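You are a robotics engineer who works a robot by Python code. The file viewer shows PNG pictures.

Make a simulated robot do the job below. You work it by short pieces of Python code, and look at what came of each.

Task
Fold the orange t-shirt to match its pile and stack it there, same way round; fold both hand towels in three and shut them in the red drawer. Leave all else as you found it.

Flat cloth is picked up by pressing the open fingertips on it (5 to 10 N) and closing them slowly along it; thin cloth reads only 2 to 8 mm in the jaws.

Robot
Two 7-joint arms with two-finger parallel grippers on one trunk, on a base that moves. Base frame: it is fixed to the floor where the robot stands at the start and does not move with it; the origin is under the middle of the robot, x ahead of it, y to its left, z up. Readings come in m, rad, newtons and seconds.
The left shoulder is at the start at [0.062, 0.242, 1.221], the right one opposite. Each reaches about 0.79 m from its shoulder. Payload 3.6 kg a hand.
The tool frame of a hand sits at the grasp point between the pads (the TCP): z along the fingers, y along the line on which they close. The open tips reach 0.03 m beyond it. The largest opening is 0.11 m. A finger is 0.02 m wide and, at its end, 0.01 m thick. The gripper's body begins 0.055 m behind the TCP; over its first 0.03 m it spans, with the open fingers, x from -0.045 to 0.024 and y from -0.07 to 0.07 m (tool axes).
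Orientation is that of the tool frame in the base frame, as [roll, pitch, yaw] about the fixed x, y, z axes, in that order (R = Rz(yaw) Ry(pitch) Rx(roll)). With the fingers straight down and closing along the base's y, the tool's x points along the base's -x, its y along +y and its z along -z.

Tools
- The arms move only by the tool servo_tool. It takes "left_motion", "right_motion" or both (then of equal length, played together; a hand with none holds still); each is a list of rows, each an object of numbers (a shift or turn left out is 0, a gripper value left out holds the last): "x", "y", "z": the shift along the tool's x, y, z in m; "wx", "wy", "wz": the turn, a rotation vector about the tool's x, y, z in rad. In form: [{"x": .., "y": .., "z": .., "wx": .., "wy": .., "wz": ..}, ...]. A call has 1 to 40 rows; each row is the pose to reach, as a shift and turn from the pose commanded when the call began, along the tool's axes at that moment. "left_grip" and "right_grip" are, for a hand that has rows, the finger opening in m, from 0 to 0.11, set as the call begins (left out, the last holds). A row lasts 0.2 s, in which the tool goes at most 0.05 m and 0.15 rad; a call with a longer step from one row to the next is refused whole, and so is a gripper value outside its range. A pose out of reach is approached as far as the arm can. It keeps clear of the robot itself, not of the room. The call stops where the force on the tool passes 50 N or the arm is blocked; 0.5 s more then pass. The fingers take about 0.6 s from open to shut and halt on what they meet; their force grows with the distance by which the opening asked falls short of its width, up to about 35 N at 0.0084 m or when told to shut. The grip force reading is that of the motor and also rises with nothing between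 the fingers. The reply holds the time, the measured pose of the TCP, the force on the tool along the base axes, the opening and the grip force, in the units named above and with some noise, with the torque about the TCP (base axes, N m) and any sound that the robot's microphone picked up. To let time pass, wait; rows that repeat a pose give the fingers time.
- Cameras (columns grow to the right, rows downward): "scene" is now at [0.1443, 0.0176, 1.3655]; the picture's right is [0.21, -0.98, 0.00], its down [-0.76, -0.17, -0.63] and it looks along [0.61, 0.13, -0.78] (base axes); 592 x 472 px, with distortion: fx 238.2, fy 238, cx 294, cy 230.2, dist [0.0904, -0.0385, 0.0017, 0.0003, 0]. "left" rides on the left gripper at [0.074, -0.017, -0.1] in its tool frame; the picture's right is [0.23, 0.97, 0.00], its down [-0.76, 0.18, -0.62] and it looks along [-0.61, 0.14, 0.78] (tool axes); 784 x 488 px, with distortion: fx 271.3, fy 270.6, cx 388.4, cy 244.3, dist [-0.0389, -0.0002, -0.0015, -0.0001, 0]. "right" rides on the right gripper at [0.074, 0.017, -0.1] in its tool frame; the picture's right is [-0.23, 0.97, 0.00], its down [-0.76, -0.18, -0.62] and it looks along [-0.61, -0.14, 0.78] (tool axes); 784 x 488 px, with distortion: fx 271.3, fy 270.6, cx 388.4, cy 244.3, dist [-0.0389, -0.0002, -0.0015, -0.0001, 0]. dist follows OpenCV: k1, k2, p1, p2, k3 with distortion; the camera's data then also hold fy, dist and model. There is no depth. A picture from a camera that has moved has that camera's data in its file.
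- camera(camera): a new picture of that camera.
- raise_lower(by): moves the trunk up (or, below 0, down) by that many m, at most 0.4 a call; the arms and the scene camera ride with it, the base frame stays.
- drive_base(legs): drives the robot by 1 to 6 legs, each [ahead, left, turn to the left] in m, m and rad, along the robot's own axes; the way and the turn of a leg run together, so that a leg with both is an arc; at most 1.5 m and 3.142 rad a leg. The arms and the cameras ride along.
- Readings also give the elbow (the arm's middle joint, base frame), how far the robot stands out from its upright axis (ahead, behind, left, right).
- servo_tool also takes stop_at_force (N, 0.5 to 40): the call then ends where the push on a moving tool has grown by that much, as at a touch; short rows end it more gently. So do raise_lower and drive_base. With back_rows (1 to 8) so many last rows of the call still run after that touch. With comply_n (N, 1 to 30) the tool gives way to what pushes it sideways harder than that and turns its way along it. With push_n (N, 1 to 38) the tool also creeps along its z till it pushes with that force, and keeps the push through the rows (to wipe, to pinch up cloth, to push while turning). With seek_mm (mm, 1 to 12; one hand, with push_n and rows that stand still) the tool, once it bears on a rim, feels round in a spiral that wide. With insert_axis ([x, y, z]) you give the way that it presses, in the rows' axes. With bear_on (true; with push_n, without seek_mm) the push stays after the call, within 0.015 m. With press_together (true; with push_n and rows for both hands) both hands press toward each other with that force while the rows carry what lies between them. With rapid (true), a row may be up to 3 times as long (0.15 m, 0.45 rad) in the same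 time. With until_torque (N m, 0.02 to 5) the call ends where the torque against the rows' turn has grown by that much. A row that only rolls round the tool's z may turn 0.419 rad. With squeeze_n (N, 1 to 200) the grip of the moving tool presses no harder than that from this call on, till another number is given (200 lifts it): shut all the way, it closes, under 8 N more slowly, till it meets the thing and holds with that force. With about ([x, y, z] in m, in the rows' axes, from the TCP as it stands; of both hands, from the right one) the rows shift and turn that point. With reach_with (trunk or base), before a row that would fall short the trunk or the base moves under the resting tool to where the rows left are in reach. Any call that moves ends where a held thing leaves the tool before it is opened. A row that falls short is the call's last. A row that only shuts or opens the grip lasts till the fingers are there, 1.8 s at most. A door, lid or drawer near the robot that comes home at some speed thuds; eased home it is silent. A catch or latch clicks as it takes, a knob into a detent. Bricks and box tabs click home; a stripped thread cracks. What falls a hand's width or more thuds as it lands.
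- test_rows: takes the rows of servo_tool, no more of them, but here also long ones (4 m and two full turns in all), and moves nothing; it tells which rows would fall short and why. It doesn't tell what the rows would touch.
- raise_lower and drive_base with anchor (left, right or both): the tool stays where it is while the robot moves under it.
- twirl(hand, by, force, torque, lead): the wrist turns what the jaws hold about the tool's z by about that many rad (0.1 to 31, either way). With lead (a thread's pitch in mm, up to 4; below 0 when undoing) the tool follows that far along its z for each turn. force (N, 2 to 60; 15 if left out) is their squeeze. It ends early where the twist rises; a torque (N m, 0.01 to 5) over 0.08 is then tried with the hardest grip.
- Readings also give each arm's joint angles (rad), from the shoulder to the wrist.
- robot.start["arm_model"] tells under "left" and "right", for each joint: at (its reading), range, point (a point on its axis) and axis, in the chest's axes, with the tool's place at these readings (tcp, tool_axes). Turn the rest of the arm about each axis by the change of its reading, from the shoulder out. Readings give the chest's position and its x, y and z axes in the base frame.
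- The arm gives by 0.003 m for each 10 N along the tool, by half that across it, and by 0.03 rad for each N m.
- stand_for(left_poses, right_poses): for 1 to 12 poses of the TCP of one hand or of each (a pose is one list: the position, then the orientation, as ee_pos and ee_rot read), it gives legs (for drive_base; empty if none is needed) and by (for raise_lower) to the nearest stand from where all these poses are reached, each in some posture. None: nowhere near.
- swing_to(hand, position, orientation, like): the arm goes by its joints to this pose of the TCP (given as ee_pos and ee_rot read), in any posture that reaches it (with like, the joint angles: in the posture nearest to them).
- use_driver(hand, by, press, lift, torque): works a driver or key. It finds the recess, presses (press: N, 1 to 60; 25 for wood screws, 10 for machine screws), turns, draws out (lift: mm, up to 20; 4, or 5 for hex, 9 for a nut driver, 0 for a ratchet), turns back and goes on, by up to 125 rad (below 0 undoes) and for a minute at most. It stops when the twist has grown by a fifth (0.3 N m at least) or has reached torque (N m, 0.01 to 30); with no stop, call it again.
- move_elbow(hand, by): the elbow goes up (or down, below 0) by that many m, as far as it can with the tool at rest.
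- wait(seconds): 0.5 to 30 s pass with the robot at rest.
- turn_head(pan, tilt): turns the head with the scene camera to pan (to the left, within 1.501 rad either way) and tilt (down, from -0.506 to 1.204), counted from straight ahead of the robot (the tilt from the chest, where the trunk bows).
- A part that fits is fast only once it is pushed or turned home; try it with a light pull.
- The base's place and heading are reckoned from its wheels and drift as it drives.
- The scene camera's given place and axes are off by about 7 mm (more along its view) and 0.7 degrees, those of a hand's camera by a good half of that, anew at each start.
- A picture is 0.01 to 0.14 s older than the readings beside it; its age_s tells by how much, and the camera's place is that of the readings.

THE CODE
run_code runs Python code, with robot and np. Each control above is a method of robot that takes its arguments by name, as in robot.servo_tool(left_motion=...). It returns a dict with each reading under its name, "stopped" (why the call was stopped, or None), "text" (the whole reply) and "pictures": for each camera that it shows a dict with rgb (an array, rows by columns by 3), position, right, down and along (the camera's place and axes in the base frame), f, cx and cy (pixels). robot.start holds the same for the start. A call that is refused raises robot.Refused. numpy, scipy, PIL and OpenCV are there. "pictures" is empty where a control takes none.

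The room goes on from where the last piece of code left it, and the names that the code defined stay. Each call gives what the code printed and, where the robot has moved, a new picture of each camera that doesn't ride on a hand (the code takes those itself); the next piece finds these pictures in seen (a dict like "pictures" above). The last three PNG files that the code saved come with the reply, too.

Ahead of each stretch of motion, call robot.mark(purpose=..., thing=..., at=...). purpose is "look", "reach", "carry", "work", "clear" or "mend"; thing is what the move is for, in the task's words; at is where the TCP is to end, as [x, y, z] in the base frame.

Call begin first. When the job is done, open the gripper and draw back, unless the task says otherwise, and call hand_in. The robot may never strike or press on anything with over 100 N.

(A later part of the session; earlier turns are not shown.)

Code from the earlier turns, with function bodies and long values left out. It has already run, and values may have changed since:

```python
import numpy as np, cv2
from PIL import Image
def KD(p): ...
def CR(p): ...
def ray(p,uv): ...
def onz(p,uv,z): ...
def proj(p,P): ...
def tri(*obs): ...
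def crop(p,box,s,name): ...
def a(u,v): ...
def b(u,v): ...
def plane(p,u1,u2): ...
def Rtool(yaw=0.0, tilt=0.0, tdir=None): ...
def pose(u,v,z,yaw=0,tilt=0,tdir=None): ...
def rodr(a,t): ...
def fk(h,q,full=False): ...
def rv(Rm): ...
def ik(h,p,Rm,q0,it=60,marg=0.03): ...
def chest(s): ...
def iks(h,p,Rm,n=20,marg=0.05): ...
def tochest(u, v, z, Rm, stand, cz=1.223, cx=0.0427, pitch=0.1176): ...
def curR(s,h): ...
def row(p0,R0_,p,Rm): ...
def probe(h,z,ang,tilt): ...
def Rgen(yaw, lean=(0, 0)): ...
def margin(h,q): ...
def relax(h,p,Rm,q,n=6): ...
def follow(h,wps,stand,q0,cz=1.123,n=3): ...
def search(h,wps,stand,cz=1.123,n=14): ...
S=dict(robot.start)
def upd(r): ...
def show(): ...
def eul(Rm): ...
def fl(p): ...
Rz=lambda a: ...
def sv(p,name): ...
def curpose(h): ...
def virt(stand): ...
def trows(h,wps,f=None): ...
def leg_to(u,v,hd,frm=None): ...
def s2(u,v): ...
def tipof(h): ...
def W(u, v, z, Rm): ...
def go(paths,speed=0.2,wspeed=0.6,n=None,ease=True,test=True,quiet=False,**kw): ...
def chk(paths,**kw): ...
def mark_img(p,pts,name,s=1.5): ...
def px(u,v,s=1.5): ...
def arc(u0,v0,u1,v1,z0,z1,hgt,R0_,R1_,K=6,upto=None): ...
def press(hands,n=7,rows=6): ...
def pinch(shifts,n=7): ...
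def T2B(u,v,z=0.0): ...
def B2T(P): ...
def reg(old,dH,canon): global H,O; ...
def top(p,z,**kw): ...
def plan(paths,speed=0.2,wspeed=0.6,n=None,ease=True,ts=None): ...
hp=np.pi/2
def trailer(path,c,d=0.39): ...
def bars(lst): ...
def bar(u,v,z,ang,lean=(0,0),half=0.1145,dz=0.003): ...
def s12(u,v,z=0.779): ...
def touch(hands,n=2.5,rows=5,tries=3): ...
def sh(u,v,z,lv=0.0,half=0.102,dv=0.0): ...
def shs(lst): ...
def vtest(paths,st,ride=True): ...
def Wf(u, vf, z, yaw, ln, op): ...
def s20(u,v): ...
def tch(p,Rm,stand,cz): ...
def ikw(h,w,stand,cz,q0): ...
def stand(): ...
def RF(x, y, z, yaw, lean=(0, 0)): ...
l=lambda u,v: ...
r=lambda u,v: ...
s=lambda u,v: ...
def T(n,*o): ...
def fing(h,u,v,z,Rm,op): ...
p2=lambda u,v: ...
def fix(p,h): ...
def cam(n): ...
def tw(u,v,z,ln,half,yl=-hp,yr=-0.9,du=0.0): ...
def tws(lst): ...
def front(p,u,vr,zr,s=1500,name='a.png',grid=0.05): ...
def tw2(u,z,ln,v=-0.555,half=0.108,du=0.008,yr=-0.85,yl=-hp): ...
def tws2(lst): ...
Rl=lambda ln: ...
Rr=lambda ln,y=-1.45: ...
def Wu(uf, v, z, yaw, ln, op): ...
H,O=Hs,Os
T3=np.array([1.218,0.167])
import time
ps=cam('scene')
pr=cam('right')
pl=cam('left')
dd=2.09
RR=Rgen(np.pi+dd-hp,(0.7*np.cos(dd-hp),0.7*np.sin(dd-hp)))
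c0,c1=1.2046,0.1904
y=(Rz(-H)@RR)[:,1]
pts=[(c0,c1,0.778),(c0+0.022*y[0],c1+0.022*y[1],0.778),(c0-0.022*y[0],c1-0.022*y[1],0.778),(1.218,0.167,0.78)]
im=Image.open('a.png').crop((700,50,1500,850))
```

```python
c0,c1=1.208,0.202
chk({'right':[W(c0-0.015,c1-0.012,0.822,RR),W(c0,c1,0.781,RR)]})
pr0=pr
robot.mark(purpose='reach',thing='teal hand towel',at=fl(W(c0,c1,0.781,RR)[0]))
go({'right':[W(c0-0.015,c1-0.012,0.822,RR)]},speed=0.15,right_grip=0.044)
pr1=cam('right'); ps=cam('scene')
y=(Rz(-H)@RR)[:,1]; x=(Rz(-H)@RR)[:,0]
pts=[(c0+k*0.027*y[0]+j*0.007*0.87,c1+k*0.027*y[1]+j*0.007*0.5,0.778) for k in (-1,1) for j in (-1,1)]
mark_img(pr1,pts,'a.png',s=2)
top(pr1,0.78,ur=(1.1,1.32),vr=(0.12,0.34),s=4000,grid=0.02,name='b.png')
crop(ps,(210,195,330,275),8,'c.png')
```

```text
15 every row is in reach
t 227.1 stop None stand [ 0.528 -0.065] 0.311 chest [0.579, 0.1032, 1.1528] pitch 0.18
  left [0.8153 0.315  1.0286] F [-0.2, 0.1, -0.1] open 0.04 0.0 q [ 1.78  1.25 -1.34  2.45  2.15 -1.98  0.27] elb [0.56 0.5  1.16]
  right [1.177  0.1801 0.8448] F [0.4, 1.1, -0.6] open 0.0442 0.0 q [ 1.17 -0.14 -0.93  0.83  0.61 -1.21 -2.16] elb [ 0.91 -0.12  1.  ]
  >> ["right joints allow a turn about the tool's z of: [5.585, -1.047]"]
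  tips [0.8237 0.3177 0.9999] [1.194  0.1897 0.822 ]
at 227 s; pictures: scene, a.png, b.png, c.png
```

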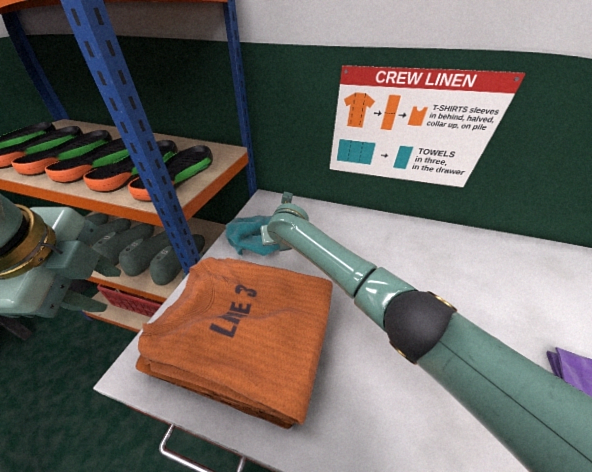

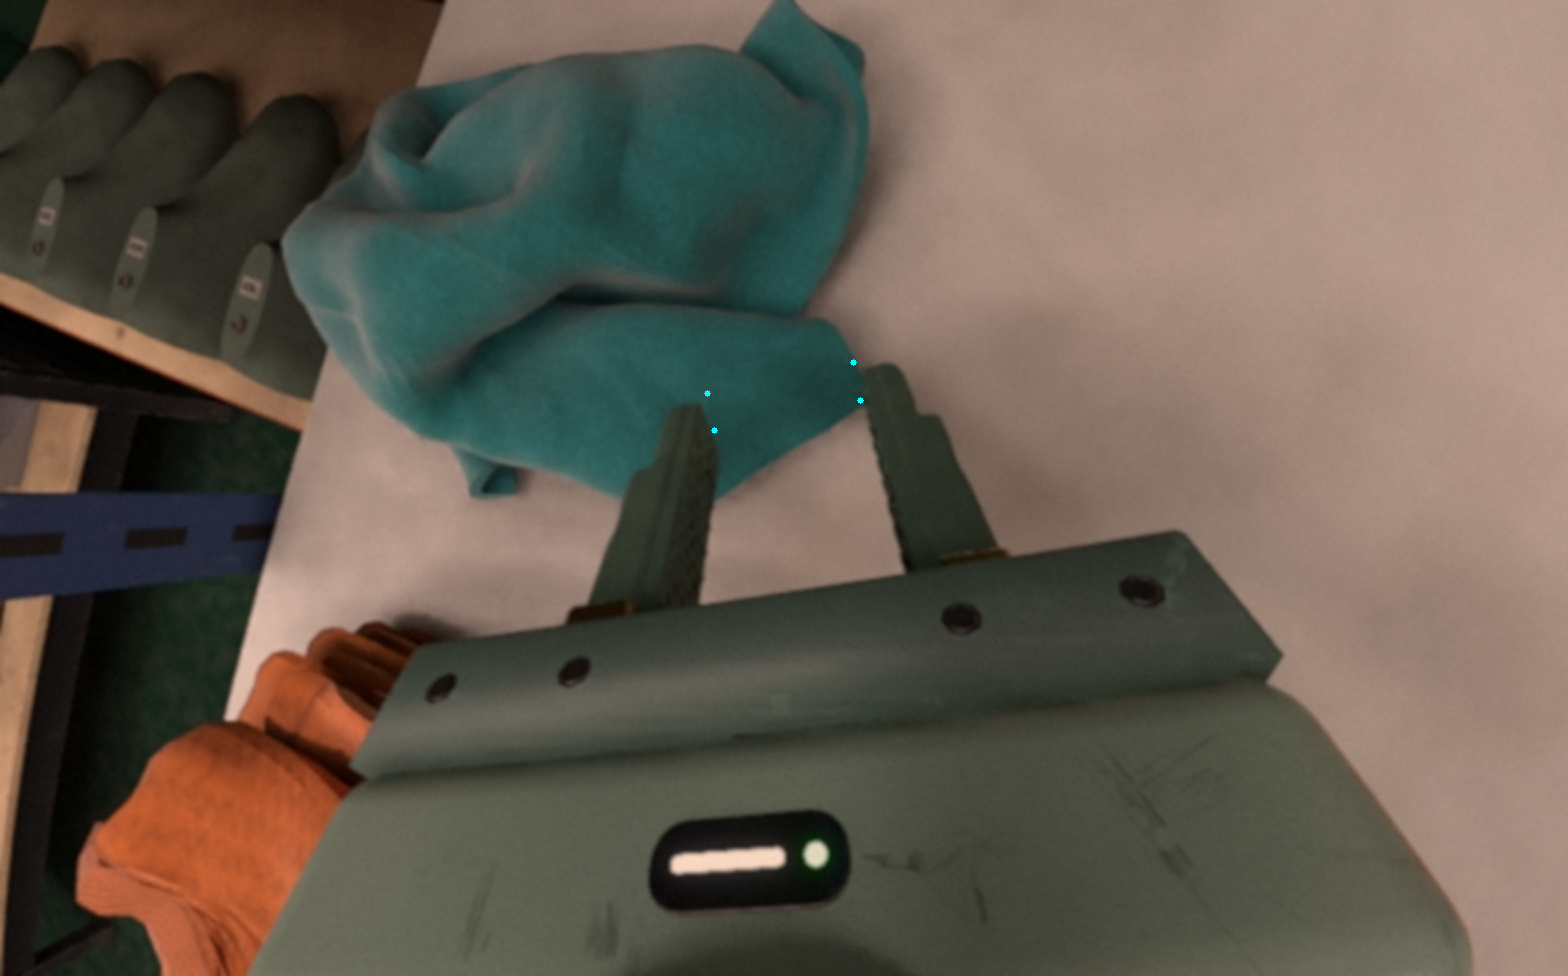

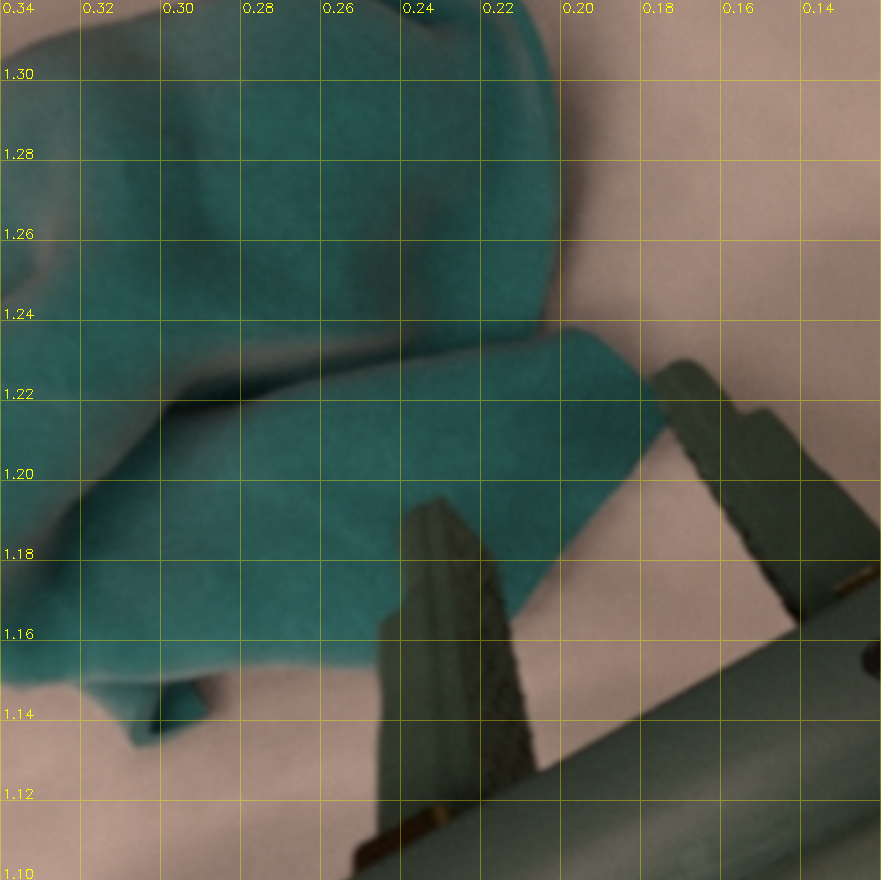

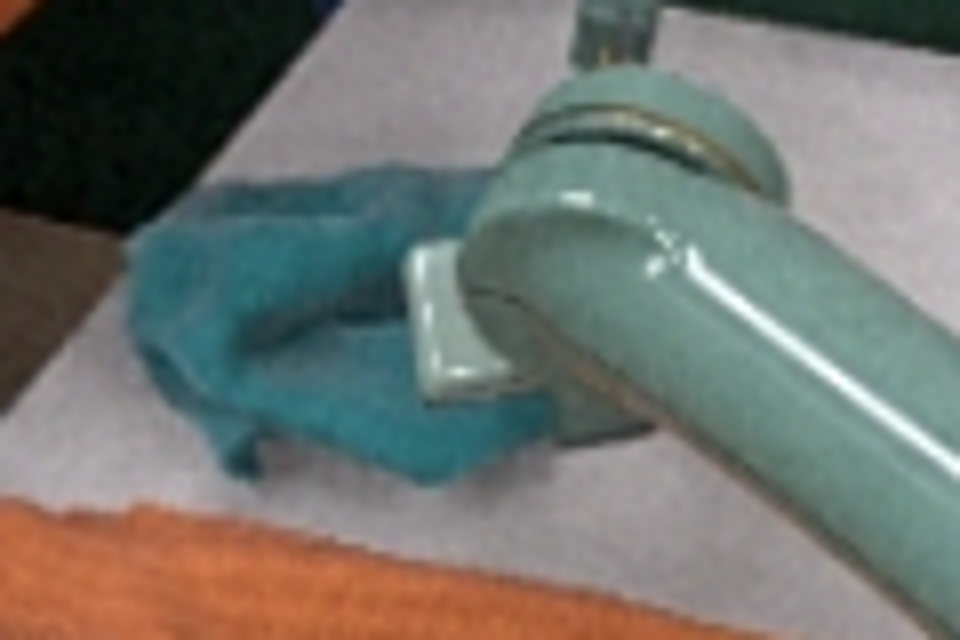

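```python
c0,c1=1.210,0.211
robot.mark(purpose='reach',thing='teal hand towel',at=fl(W(c0,c1,0.781,RR)[0]))
go({'right':[W(c0-0.004,c1-0.003,0.80,RR),W(c0,c1,0.782,RR)]},speed=0.1,quiet=True)
press(['right'],n=7)
pr2=cam('right'); crop(pr2,(250,80,560,330),4,'a.png')
```

```text
Traceback (most recent call last):
  File "code104", line 3, in <module>
    go({'right':[W(c0-0.004,c1-0.003,0.80,RR),W(c0,c1,0.782,RR)]},speed=0.1,quiet=True)
    ~~^^^^^^^^^^^^^^^^^^^^^^^^^^^^^^^^^^^^^^^^^^^^^^^^^^^^^^^^^^^^^^^^^^^^^^^^^^^^^^^^^
  File "code23", line 38, in go
    if 'every row is in reach' not in t: raise RuntimeError(t)
                                         ^^^^^^^^^^^^^^^^^^^^^
RuntimeError: right hand would fall short: row 3 (row 3: joint 2 at its end (1 is at the shoulder); short by 0.012 m and 0.0 rad; the last pose is in reach with the trunk moved by -0.1 m; with reach_with the robot looks for a place from which the rows are in reach)
at 227 s; pictures: scene
```

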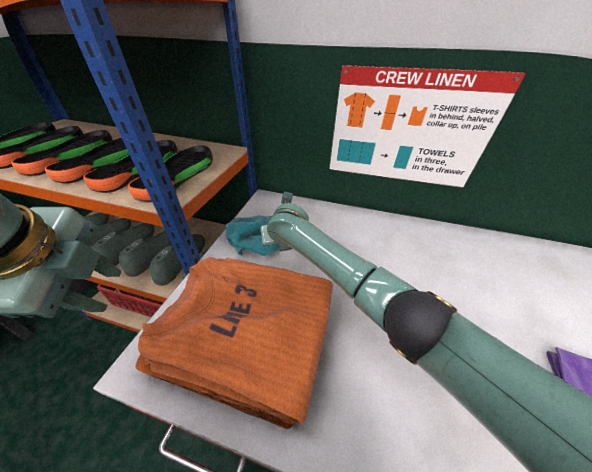

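```python
for dd_,ln in [(2.09,0.78),(2.09,0.85),(2.2,0.78),(2.2,0.85),(2.2,0.7)]:
    R_=Rgen(np.pi+dd_-hp,(ln*np.cos(dd_-hp),ln*np.sin(dd_-hp)))
    print(dd_,ln,end=' '); chk({'right':[W(c0-0.004,c1-0.003,0.80,R_),W(c0,c1,0.782,R_),W(c0+0.004,c1+0.018,0.776,R_)]},speed=0.1)
    print(dd_,ln,end=' '); chk({'right':[W(c0-0.004,c1-0.003,0.80,R_),W(c0,c1,0.782,R_),W(c0+0.004,c1+0.003,0.776,R_)]},speed=0.1)
```

```text
2.09 0.78 4 right hand would fall short: row 3, 4 (row 3: joint 2 at its end (1 is at the shoulder); short by 0.004 m and 0.0 rad; the last pose is in reach with the trunk moved by -0.1 m; with reach_with the robot looks for a place from which the rows are in reach)
2.09 0.78 3 right hand would fall short: row 3 (row 3: joint 2 at its end (1 is at the shoulder); short by 0.008 m and 0.0 rad; the last pose is in reach with the trunk moved by -0.1 m; with reach_with the robot looks for a place from which the rows are in reach)
2.09 0.85 4 right hand would fall short: row 4 (row 4: joint 2 at its end (1 is at the shoulder); short by 0.012 m and 0.0 rad; the last pose is in reach with the trunk moved by -0.1 m; with reach_with the robot looks for a place from which the rows are in reach)
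2.09 0.85 3 every row is in reach
2.2 0.78 4 right hand would fall short: row 4 (row 4: the arm is stretched; short by 0.015 m and 0.0 rad; the last pose is in reach with the trunk moved by -0.1 m; with reach_with the robot looks for a place from which the rows are in reach)
2.2 0.78 3 every row is in reach
2.2 0.85 4 right hand would fall short: row 4 (row 4: the arm is stretched; short by 0.008 m and 0.0 rad; the last pose is in reach with the trunk moved by -0.1 m; with reach_with the robot looks for a place from which the rows are in reach)
2.2 0.85 4 every row is in reach
2.2 0.7 4 right hand would fall short: row 3, 4 (row 3: the arm is stretched; short by 0.012 m and 0.0 rad; the last pose is in reach with the trunk moved by -0.15 m; with reach_with the robot looks for a place from which the rows are in reach)
2.2 0.7 3 right hand would fall short: row 3 (row 3: the arm is stretched; short by 0.015 m and 0.0 rad; the last pose is in reach with the trunk moved by -0.1 m; with reach_with the robot looks for a place from which the rows are in reach)
at 227 s; pictures: scene
```

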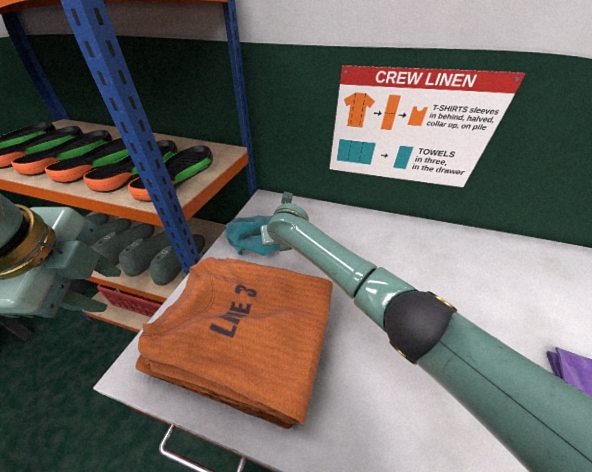

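```python
dd=2.13; ln=0.74; RR=Rgen(np.pi+dd-hp,(ln*np.cos(dd-hp),ln*np.sin(dd-hp)))
go({'right':[W(c0,c1,0.824,RR)]},speed=0.1,quiet=True)
upd(robot.raise_lower(by=-0.04)); show(); print(tipof('right'))
chk({'right':[W(c0,c1,0.779,RR),W(c0-0.002,c1+0.018,0.775,RR)]},speed=0.1)
pr2=cam('right'); crop(pr2,(250,80,560,330),4,'a.png')
```

```text
t 229.1 stop None stand [ 0.528 -0.065] 0.311 chest [0.5917, 0.1103, 1.1127] pitch 0.222
  left [0.8146 0.3152 0.9892] F [0.0, 0.3, -0.2] open 0.04 0.1 q [ 1.68  1.27 -1.17  2.5   2.2  -2.05  0.33] elb [0.57 0.51 1.11]
  right [1.1925 0.2002 0.8098] F [1.7, 1.2, 5.1] open 0.044 0.1 q [ 1.22 -0.19 -0.87  0.78  0.55 -1.14 -2.24] elb [ 0.92 -0.11  0.96]
[1.2096 0.211  0.7877]
2 every row is in reach
at 229 s; pictures: scene, a.png
```

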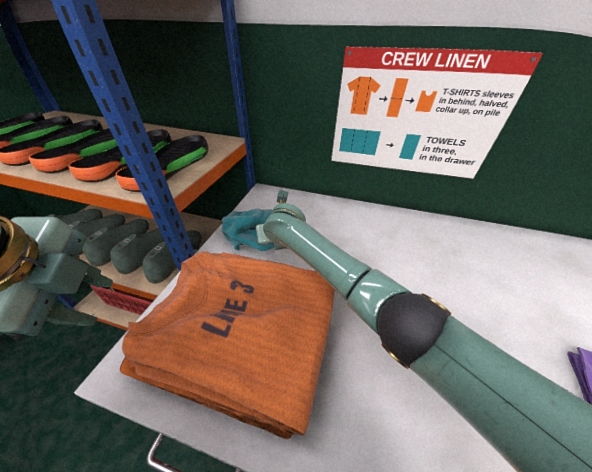

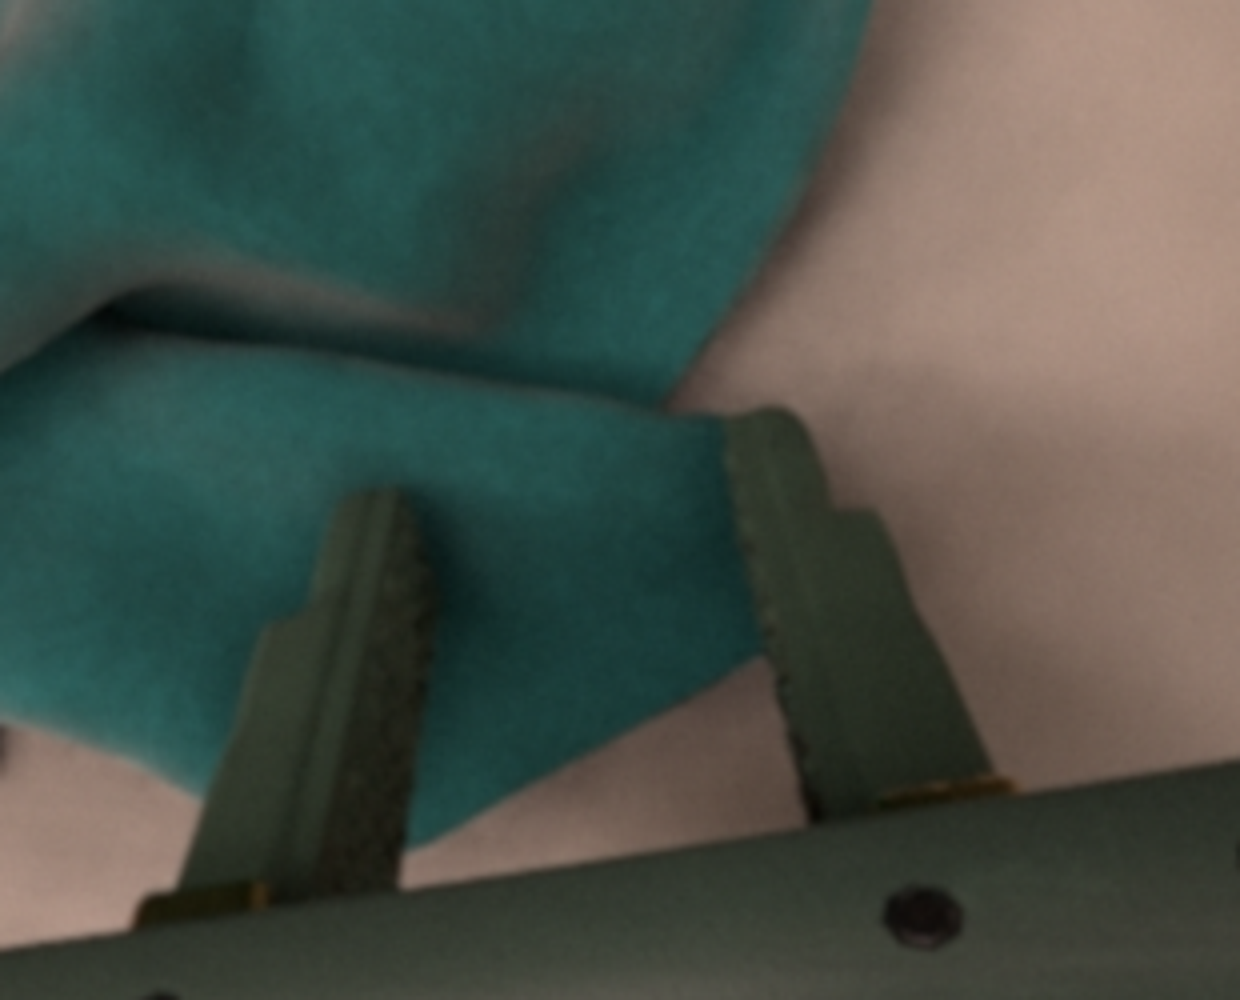

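```python
robot.mark(purpose='work',thing='teal hand towel',at=fl(S['right_ee_pos']))
pinch({'right':-0.012},n=6)
pr2=cam('right'); crop(pr2,(200,30,560,330),3,'a.png')
```

```text
t 230.7 stop None stand [ 0.528 -0.065] 0.311 chest [0.5916, 0.1102, 1.1126] pitch 0.222
  left [0.8147 0.3151 0.9889] F [-0.3, 0.3, -0.2] open 0.04 0.1 q [ 1.68  1.27 -1.17  2.5   2.2  -2.05  0.33] elb [0.57 0.51 1.11]
  right [1.1881 0.211  0.8091] F [1.3, -0.6, 6.8] open 0.0037 35.2 q [ 1.24 -0.22 -0.88  0.72  0.54 -1.11 -2.24] elb [ 0.92 -0.1   0.96]
  >> ["right joints allow a turn about the tool's z of: [5.411, -0.873]"]
  tips [0.8231 0.3177 0.9602] [1.2052 0.2219 0.787 ]
at 231 s; pictures: scene, a.png
```

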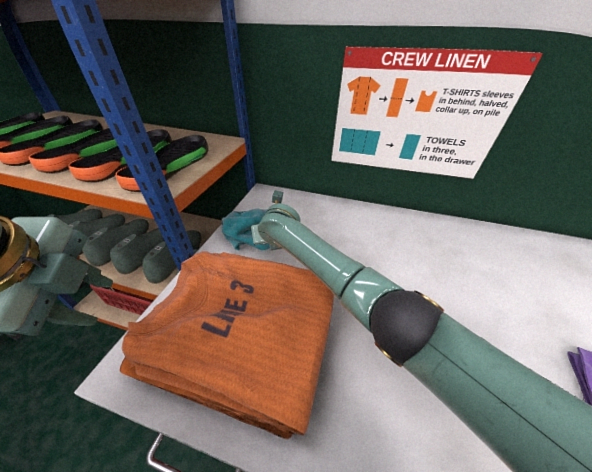

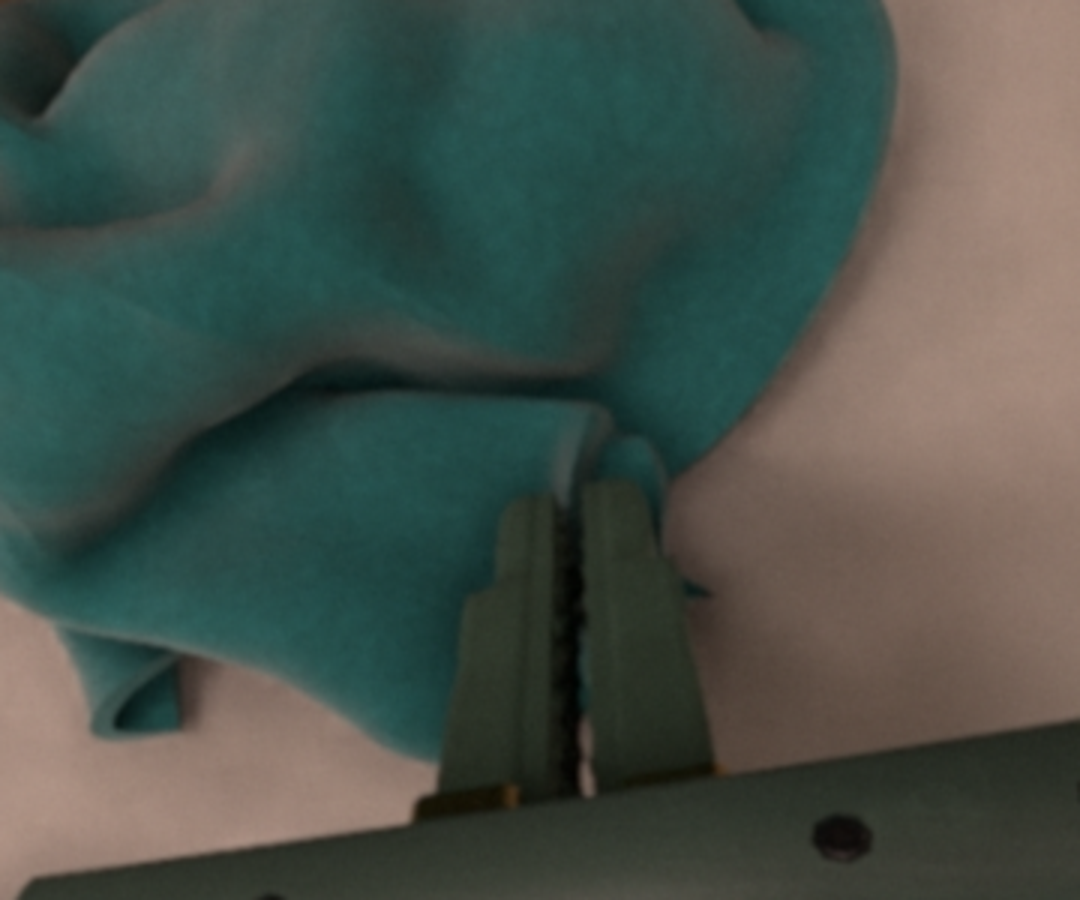

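```python
pth={'right':[W(1.2,0.205,0.83,RR),W(1.19,0.12,0.96,Rgen(3.1,(0.7,0.35))),W(1.17,-0.04,1.12,Rgen(2.3,(0.85,0.2)))]}
chk(pth,speed=0.2)
robot.mark(purpose='carry',thing='teal hand towel',at=fl(pth['right'][-1][0]))
go(pth,speed=0.2)
upd(robot.raise_lower(by=0.14)); show(); print(tipof('right'))
ps=cam('scene'); pl=cam('left'); sv(pl,'l.png'); pr=cam('right'); sv(pr,'r.png')
```

```text
16 every row is in reach
t 234.4 stop None stand [ 0.528 -0.065] 0.311 chest [0.5922, 0.1107, 1.1126] pitch 0.222
  left [0.8153 0.3154 0.9886] F [0.0, 0.1, 0.1] open 0.04 0.0 q [ 1.68  1.27 -1.17  2.5   2.2  -2.05  0.33] elb [0.57 0.51 1.11]
  right [ 1.1471 -0.0441  1.1366] F [0.3, 1.2, -1.3] open 0.0037 34.7 q [ 1.26 -0.39  0.02  1.92  0.71 -2.77 -1.01] elb [ 0.91 -0.07  0.99]
  >> ["right joints allow a turn about the tool's z of: [4.014, -2.094]"]
  tips [0.8236 0.318  0.9599] [ 1.1694 -0.0389  1.1173]
t 236.7 stop None stand [ 0.528 -0.065] 0.311 chest [0.5532, 0.0888, 1.2515] pitch 0.097
  left [0.8154 0.3156 1.1277] F [-0.4, 0.1, -0.3] open 0.04 0.0 q [ 1.56  1.19 -1.22  2.35  2.13 -2.04  0.24] elb [0.56 0.49 1.25]
  right [ 1.1483 -0.0426  1.2752] F [0.1, 1.2, -1.3] open 0.0037 35.4 q [ 1.19 -0.41  0.11  1.73  0.4  -2.41 -1.3 ] elb [ 0.87 -0.08  1.14]
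[ 1.1706 -0.0376  1.2557]
at 237 s; pictures: scene, l.png, r.png
```

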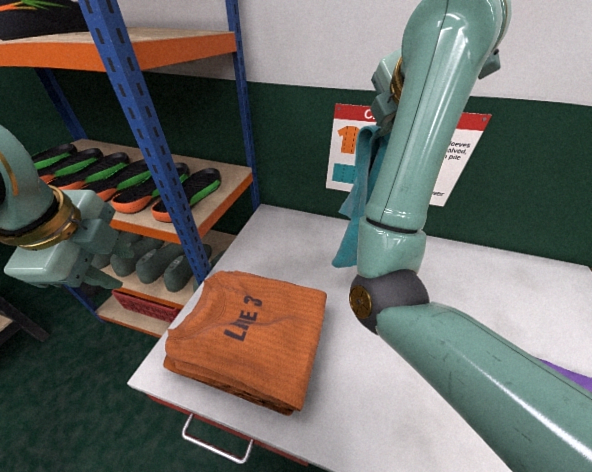

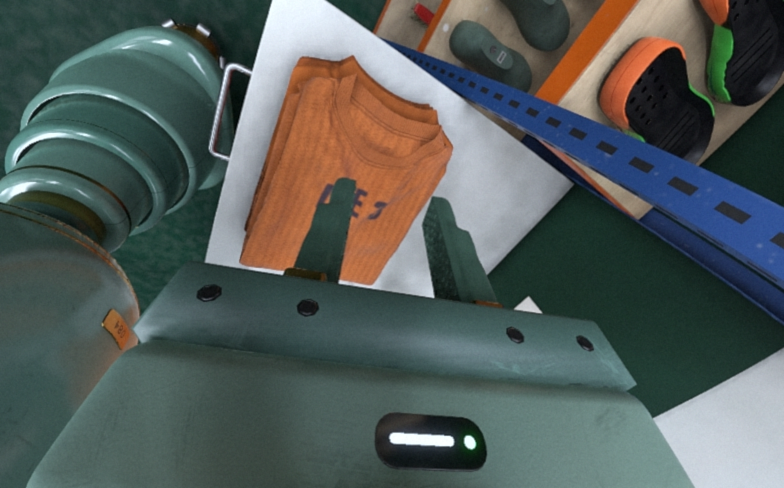

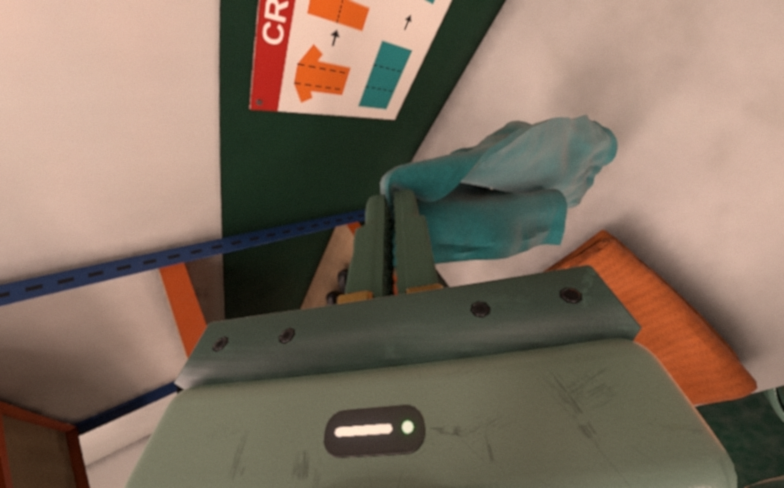

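```python
crop(ps,(310,100,410,290),5,'c.png')
leg=leg_to(0.13,-0.22,0.0); print(leg)
robot.mark(purpose='carry',thing='teal hand towel',at=fl(T2B(0.73,-0.39,1.275)))
upd(robot.drive_base(legs=[leg])); show(); print(tipof('right'),tipof('left'))
ps=cam('scene'); crop(ps,(310,100,410,290),5,'d.png')
```

```text
[-0.41867658943036773, -0.0919241525487241, -0.311]
t 240.0 stop None stand [ 0.129 -0.222] 0.005 chest [0.1983, -0.1549, 1.2515] pitch 0.097
  left [0.5173 0.0562 1.1283] F [0.0, 0.1, -0.3] open 0.04 0.1 q [ 1.56  1.19 -1.22  2.34  2.13 -2.04  0.24] elb [0.32 0.3  1.25]
  right [ 0.7267 -0.3853  1.2756] F [0.3, 0.8, -1.3] open 0.0037 34.9 q [ 1.19 -0.41  0.11  1.73  0.4  -2.41 -1.3 ] elb [ 0.45 -0.34  1.14]
[ 0.7495 -0.3872  1.2562] [0.5261 0.0562 1.0996]
at 240 s; pictures: scene, c.png, d.png
```

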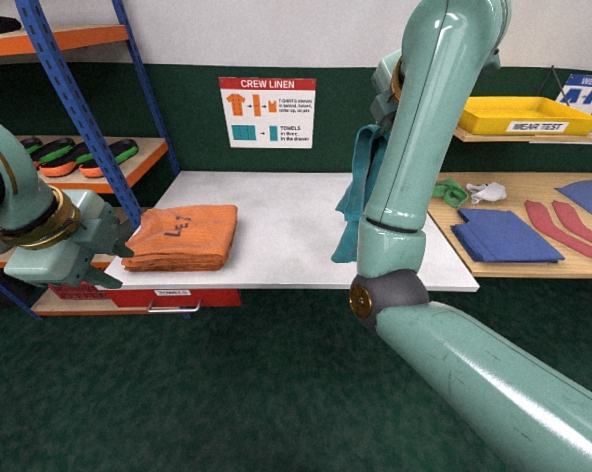

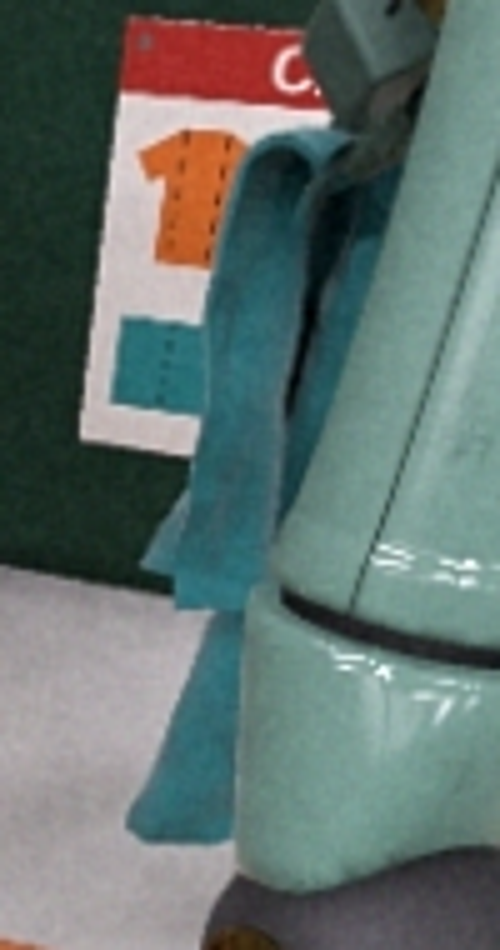

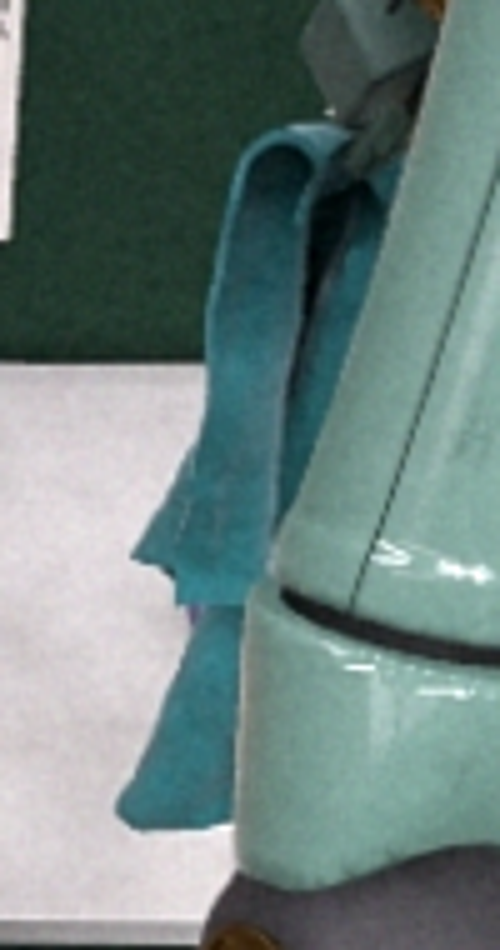

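```python
def Rh(az,dn): 
    l=hp-dn; return Rgen(az,(l*np.cos(az),l*np.sin(az)))
for yr,zr,xr in [(2.6,1.17,0.52),(2.3,1.17,0.52),(2.3,1.2,0.55)]:
    pth={'right':[RF(xr,-0.09,zr,yr,(0.5,0.15))],'left':[RF(0.44,0.13,0.97,-1.0,(1.27*np.cos(-1),1.27*np.sin(-1)))]}
    chk(pth,speed=0.15)
```

```text
14 every row is in reach
14 every row is in reach
14 every row is in reach
at 243 s; pictures: scene
```

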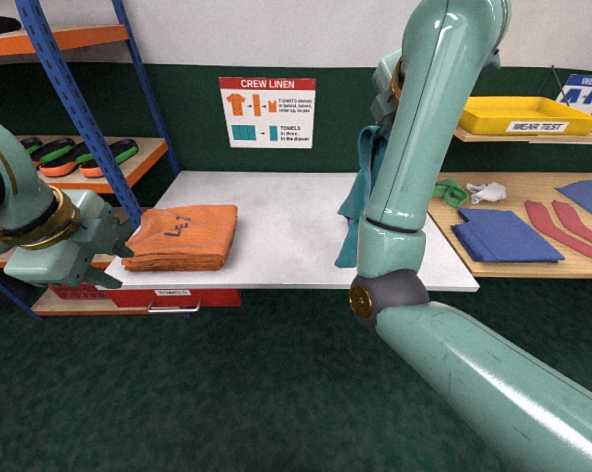

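```python
pth={'right':[RF(0.52,-0.11,1.18,2.4,(0.45,0.25))],'left':[RF(0.44,0.11,0.98,-1.0,(1.27*np.cos(-1),1.27*np.sin(-1)))]}
robot.mark(purpose='reach',thing='teal hand towel',at=fl(pth['left'][-1][0]))
go(pth,speed=0.15,left_grip=0.05)
time.sleep(1.5)
ps=cam('scene'); pl=cam('left'); pr=cam('right')
crop(ps,(270,120,430,360),5,'c.png'); crop(pl,(150,0,650,300),3,'l.png'); sv(pr,'r.png')
```

```text
t 247.6 stop None stand [ 0.129 -0.222] 0.005 chest [0.1972, -0.1557, 1.251] pitch 0.097
  left [ 0.5518 -0.0863  0.9901] F [-0.5, 0.8, 0.0] open 0.0502 0.2 q [ 0.63  1.09 -1.1   2.13  1.1  -0.15 -0.09] elb [0.28 0.29 1.11]
  right [ 0.6354 -0.3365  1.207 ] F [0.3, 0.8, -0.9] open 0.0037 34.9 q [ 1.49  0.57 -0.93  1.9   1.99 -2.15 -0.5 ] elb [ 0.46 -0.61  1.22]
  >> ["left joints allow a turn about the tool's z of: [5.76, -3.316]", "right joints allow a turn about the tool's z of: [3.665, -2.793]"]
  tips [ 0.5674 -0.1104  0.9814] [ 0.6483 -0.3292  1.1809]
at 249 s; pictures: scene, c.png, l.png, r.png
```

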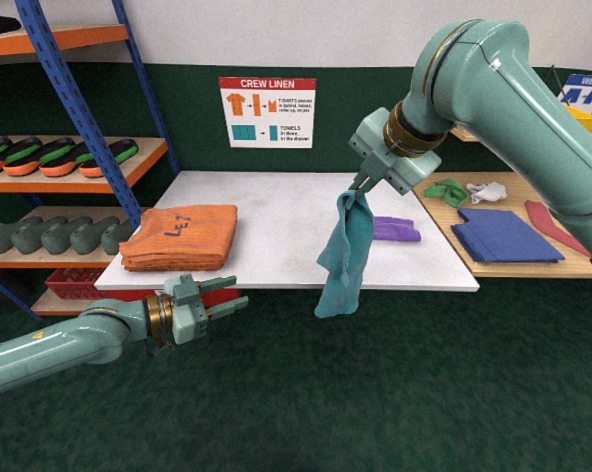

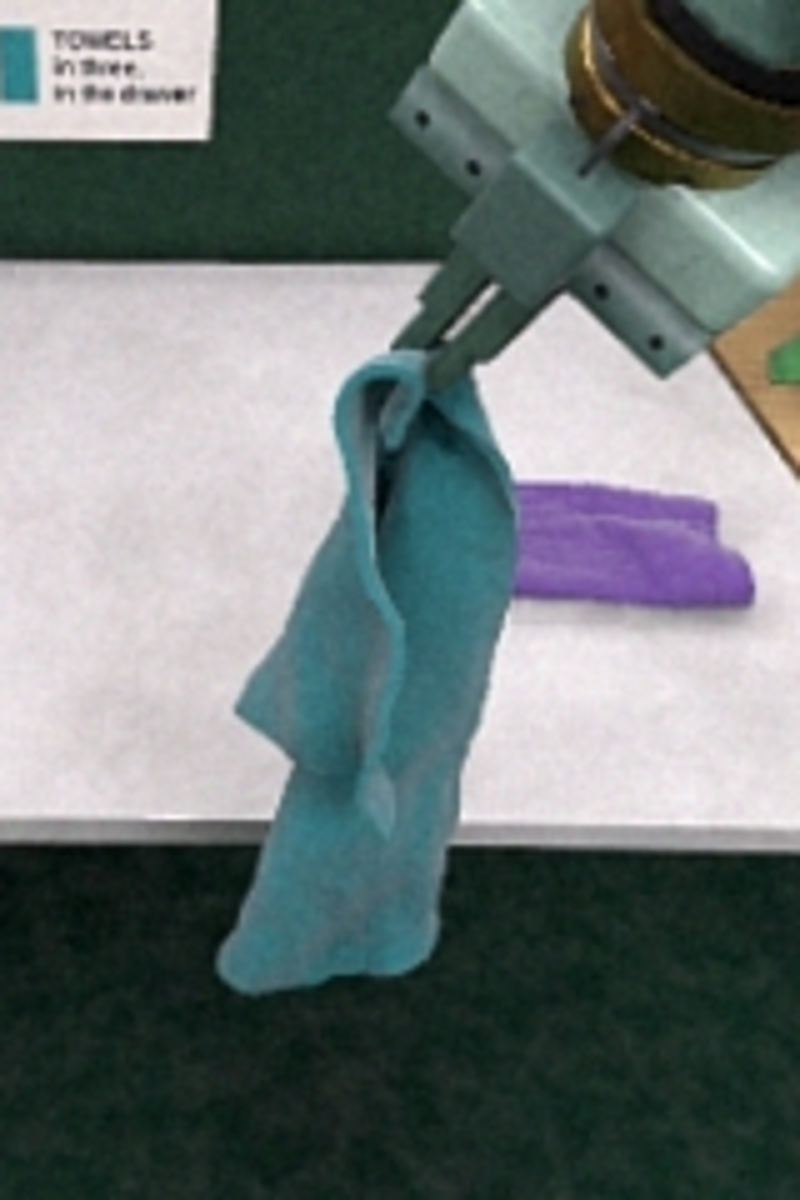

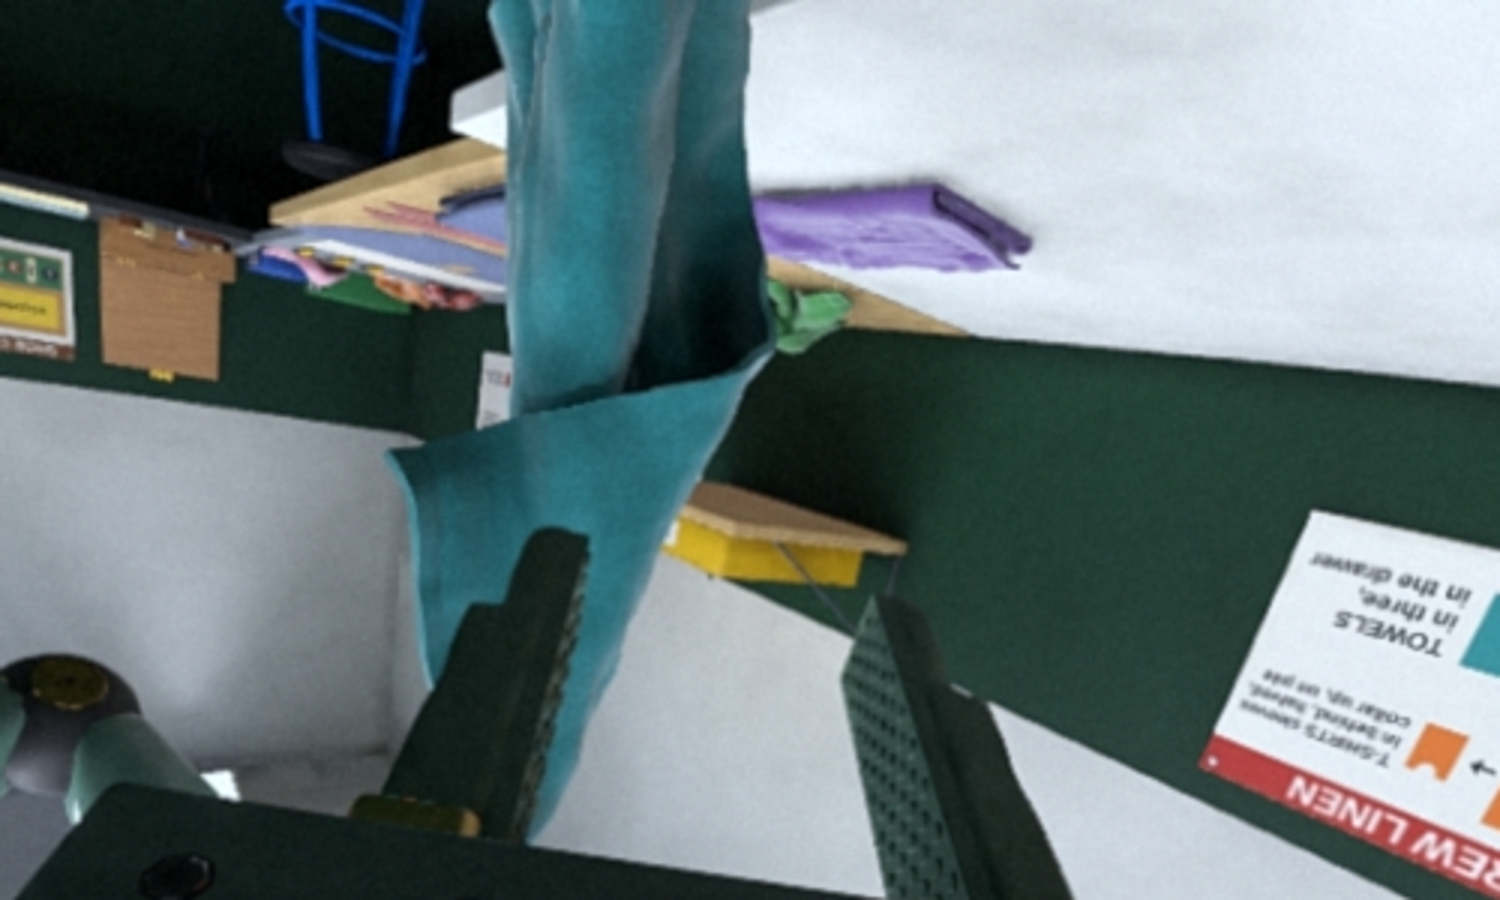

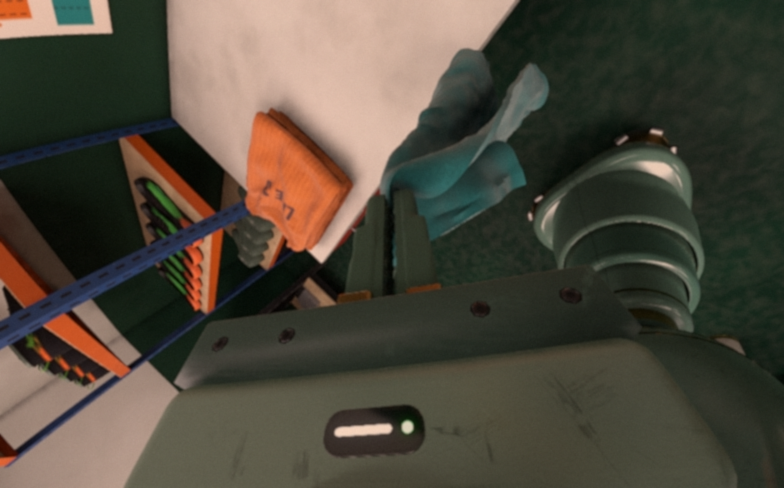

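```python
psB,plB,prB=ps,pl,pr
B_=T('B sl',(ps,(346.6,287.2)),(pl,(278.6,149.8)))
T('B sr',(ps,(346.6,287.2)),(pr,(526,183))); T('B lr',(pl,(278.6,149.8)),(pr,(526,183)))
B_=T('B all',(ps,(346.6,287.2)),(pl,(278.6,149.8)),(pr,(526,183)))
F_=T('F',(ps,(317,262)),(pl,(408,115)))
print(np.linalg.norm(B_-tipof('right')))
crop(pr,(370,30,570,260),5,'r.png')
crop(ps,(305,230,385,320),12,'c.png')
def epi(pa,uv,pb,name,box,s,ts=np.arange(0.15,0.7,0.01)):
    im=np.array(Image.fromarray(pb['rgb']).crop(box).resize(((box[2]-box[0])*s,(box[3]-box[1])*s),Image.BICUBIC))
    for j,q in enumerate(uv):
        d=ray(pa,[q])[0]; P=np.array(pa['position'])+np.outer(ts,d)
        for w in proj(pb,P): cv2.circle(im,(int((w[0]-box[0]+.5)*s),int((w[1]-box[1]+.5)*s)),2,[(255,0,0),(255,255,0),(0,255,0),(255,0,255),(255,255,255)][j%5],-1)
    Image.fromarray(im).save(name)
epi(pl,[(278.6,149.8),(287,168),(289,200),(293,228),(320,139)],ps,'c.png',(305,210,385,320),10)
```

```text
B sl [ 0.5736 -0.3294  0.9823] [0.0026, 0.0026]
B sr [ 0.579  -0.3282  0.9804] [0.0015, 0.0015]
B lr [ 0.5754 -0.328   0.9805] [0.0044, 0.0044]
B all [ 0.5761 -0.3288  0.9814] [0.001, 0.0048, 0.0041]
F [ 0.7075 -0.2805  0.9107] [0.0009, 0.0009]
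0.21219331649629156
at 249 s; pictures: r.png, c.png
```

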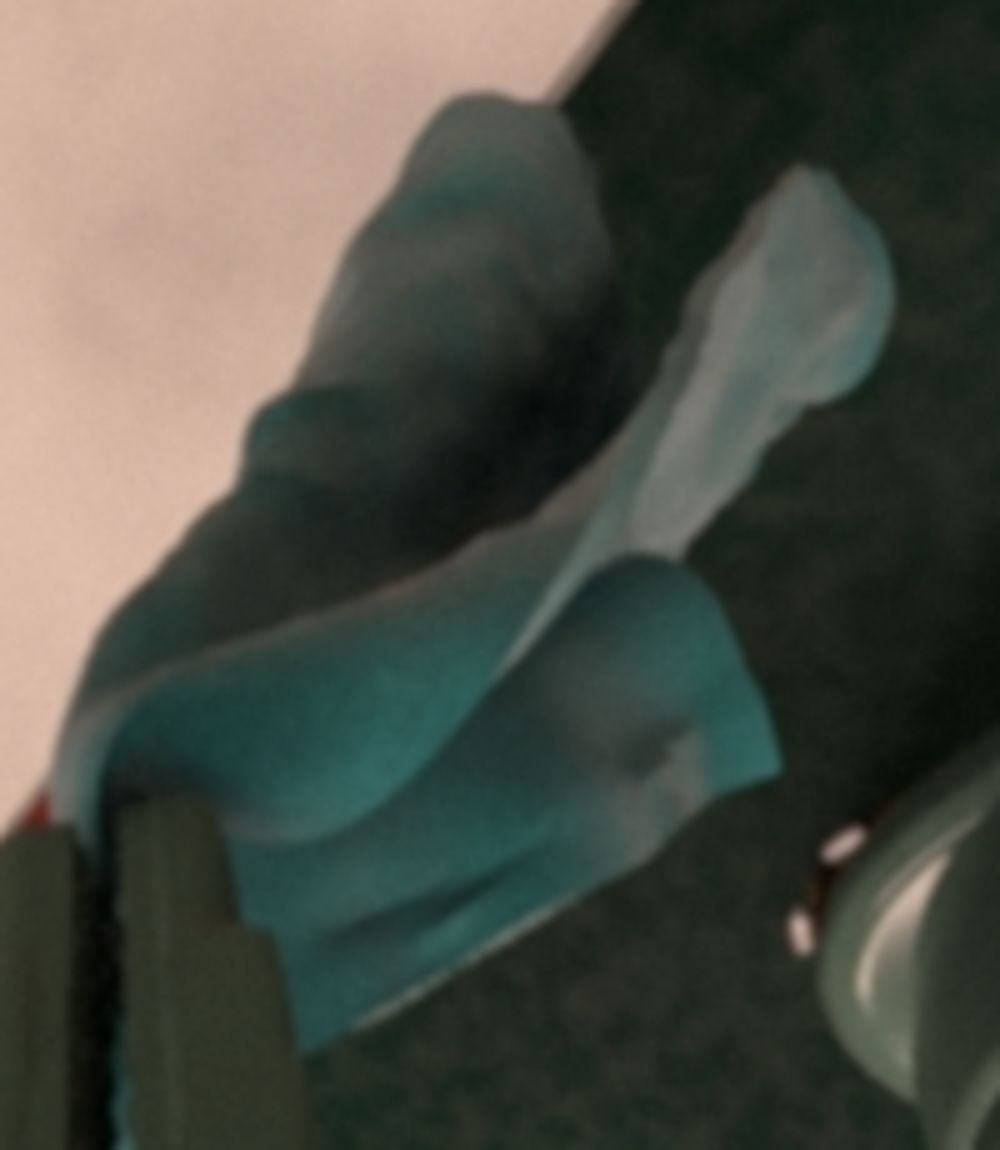

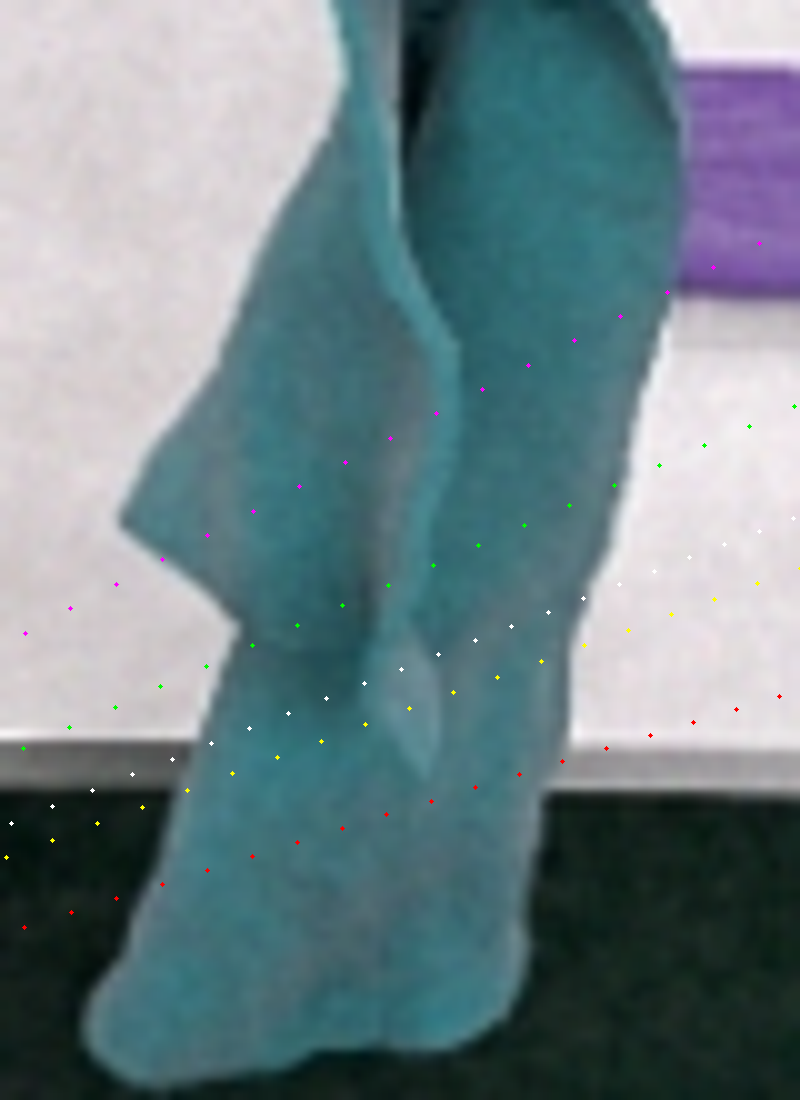

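```python
def curve3(pa,pts,pb,poly):
    poly=np.array(poly,float); D=np.vstack([np.linspace(a,b,30) for a,b in zip(poly[:-1],poly[1:])])
    out=[]
    for q in pts:
        best=min(((max(tri((pa,q),(pb,w))[1]),tuple(w)) for w in D))
        X=B2T(tri((pa,q),(pb,best[1]))[0]); out.append(X); print(q,np.round(best[1],1),X.round(3),round(best[0],4))
    return np.array(out)
lc=lambda x,y:(150+(x+.5)/3-.5,(y+.5)/3-.5)
rc=lambda x,y:(370+(x+.5)/5-.5,30+(y+.5)/5-.5)
sc=lambda x,y:(305+(x+.5)/10-.5,210+(y+.5)/10-.5)
print('long edge')
L1=curve3(pl,[lc(387,450),lc(430,444),lc(480,430),lc(520,416),lc(600,398)],pr,[rc(782,772),rc(765,690),rc(720,595),rc(690,565),rc(640,553),rc(595,570)])
print('short edge')
L2=curve3(pl,[lc(387,450),lc(406,495),lc(412,550),lc(417,620),lc(428,685)],ps,[sc(425,785),sc(385,700),sc(385,650),sc(410,560),sc(440,440),sc(445,345),sc(385,250),sc(365,100)])
```

```text
long edge
(278.66666666666663, 149.66666666666666) [526. 184.] [ 0.575 -0.327  0.98 ] 0.0041
(293.0, 147.66666666666666) [524.  174.4] [ 0.588 -0.33   0.976] 0.0001
(309.66666666666663, 143.0) [516.1 153.8] [ 0.61  -0.337  0.968] 0.0
(323.0, 138.33333333333334) [506.6 142.4] [ 0.626 -0.336  0.959] 0.0001
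(349.66666666666663, 132.33333333333334) [488.6 143.6] [ 0.644 -0.315  0.945] 0.0051
short edge
(278.66666666666663, 149.66666666666666) [347. 288.] [ 0.573 -0.33   0.982] 0.0017
(285.0, 164.66666666666666) [344.6 282.8] [ 0.578 -0.323  0.996] 0.0
(287.0, 183.0) [343.  275.8] [ 0.58  -0.318  1.016] 0.0
(288.66666666666663, 206.33333333333334) [345.9 264.3] [ 0.586 -0.32   1.045] 0.0
(292.33333333333337, 228.0) [348.7 250.9] [ 0.594 -0.323  1.074] 0.0
at 249 s; pictures: none, as the robot has not moved
```

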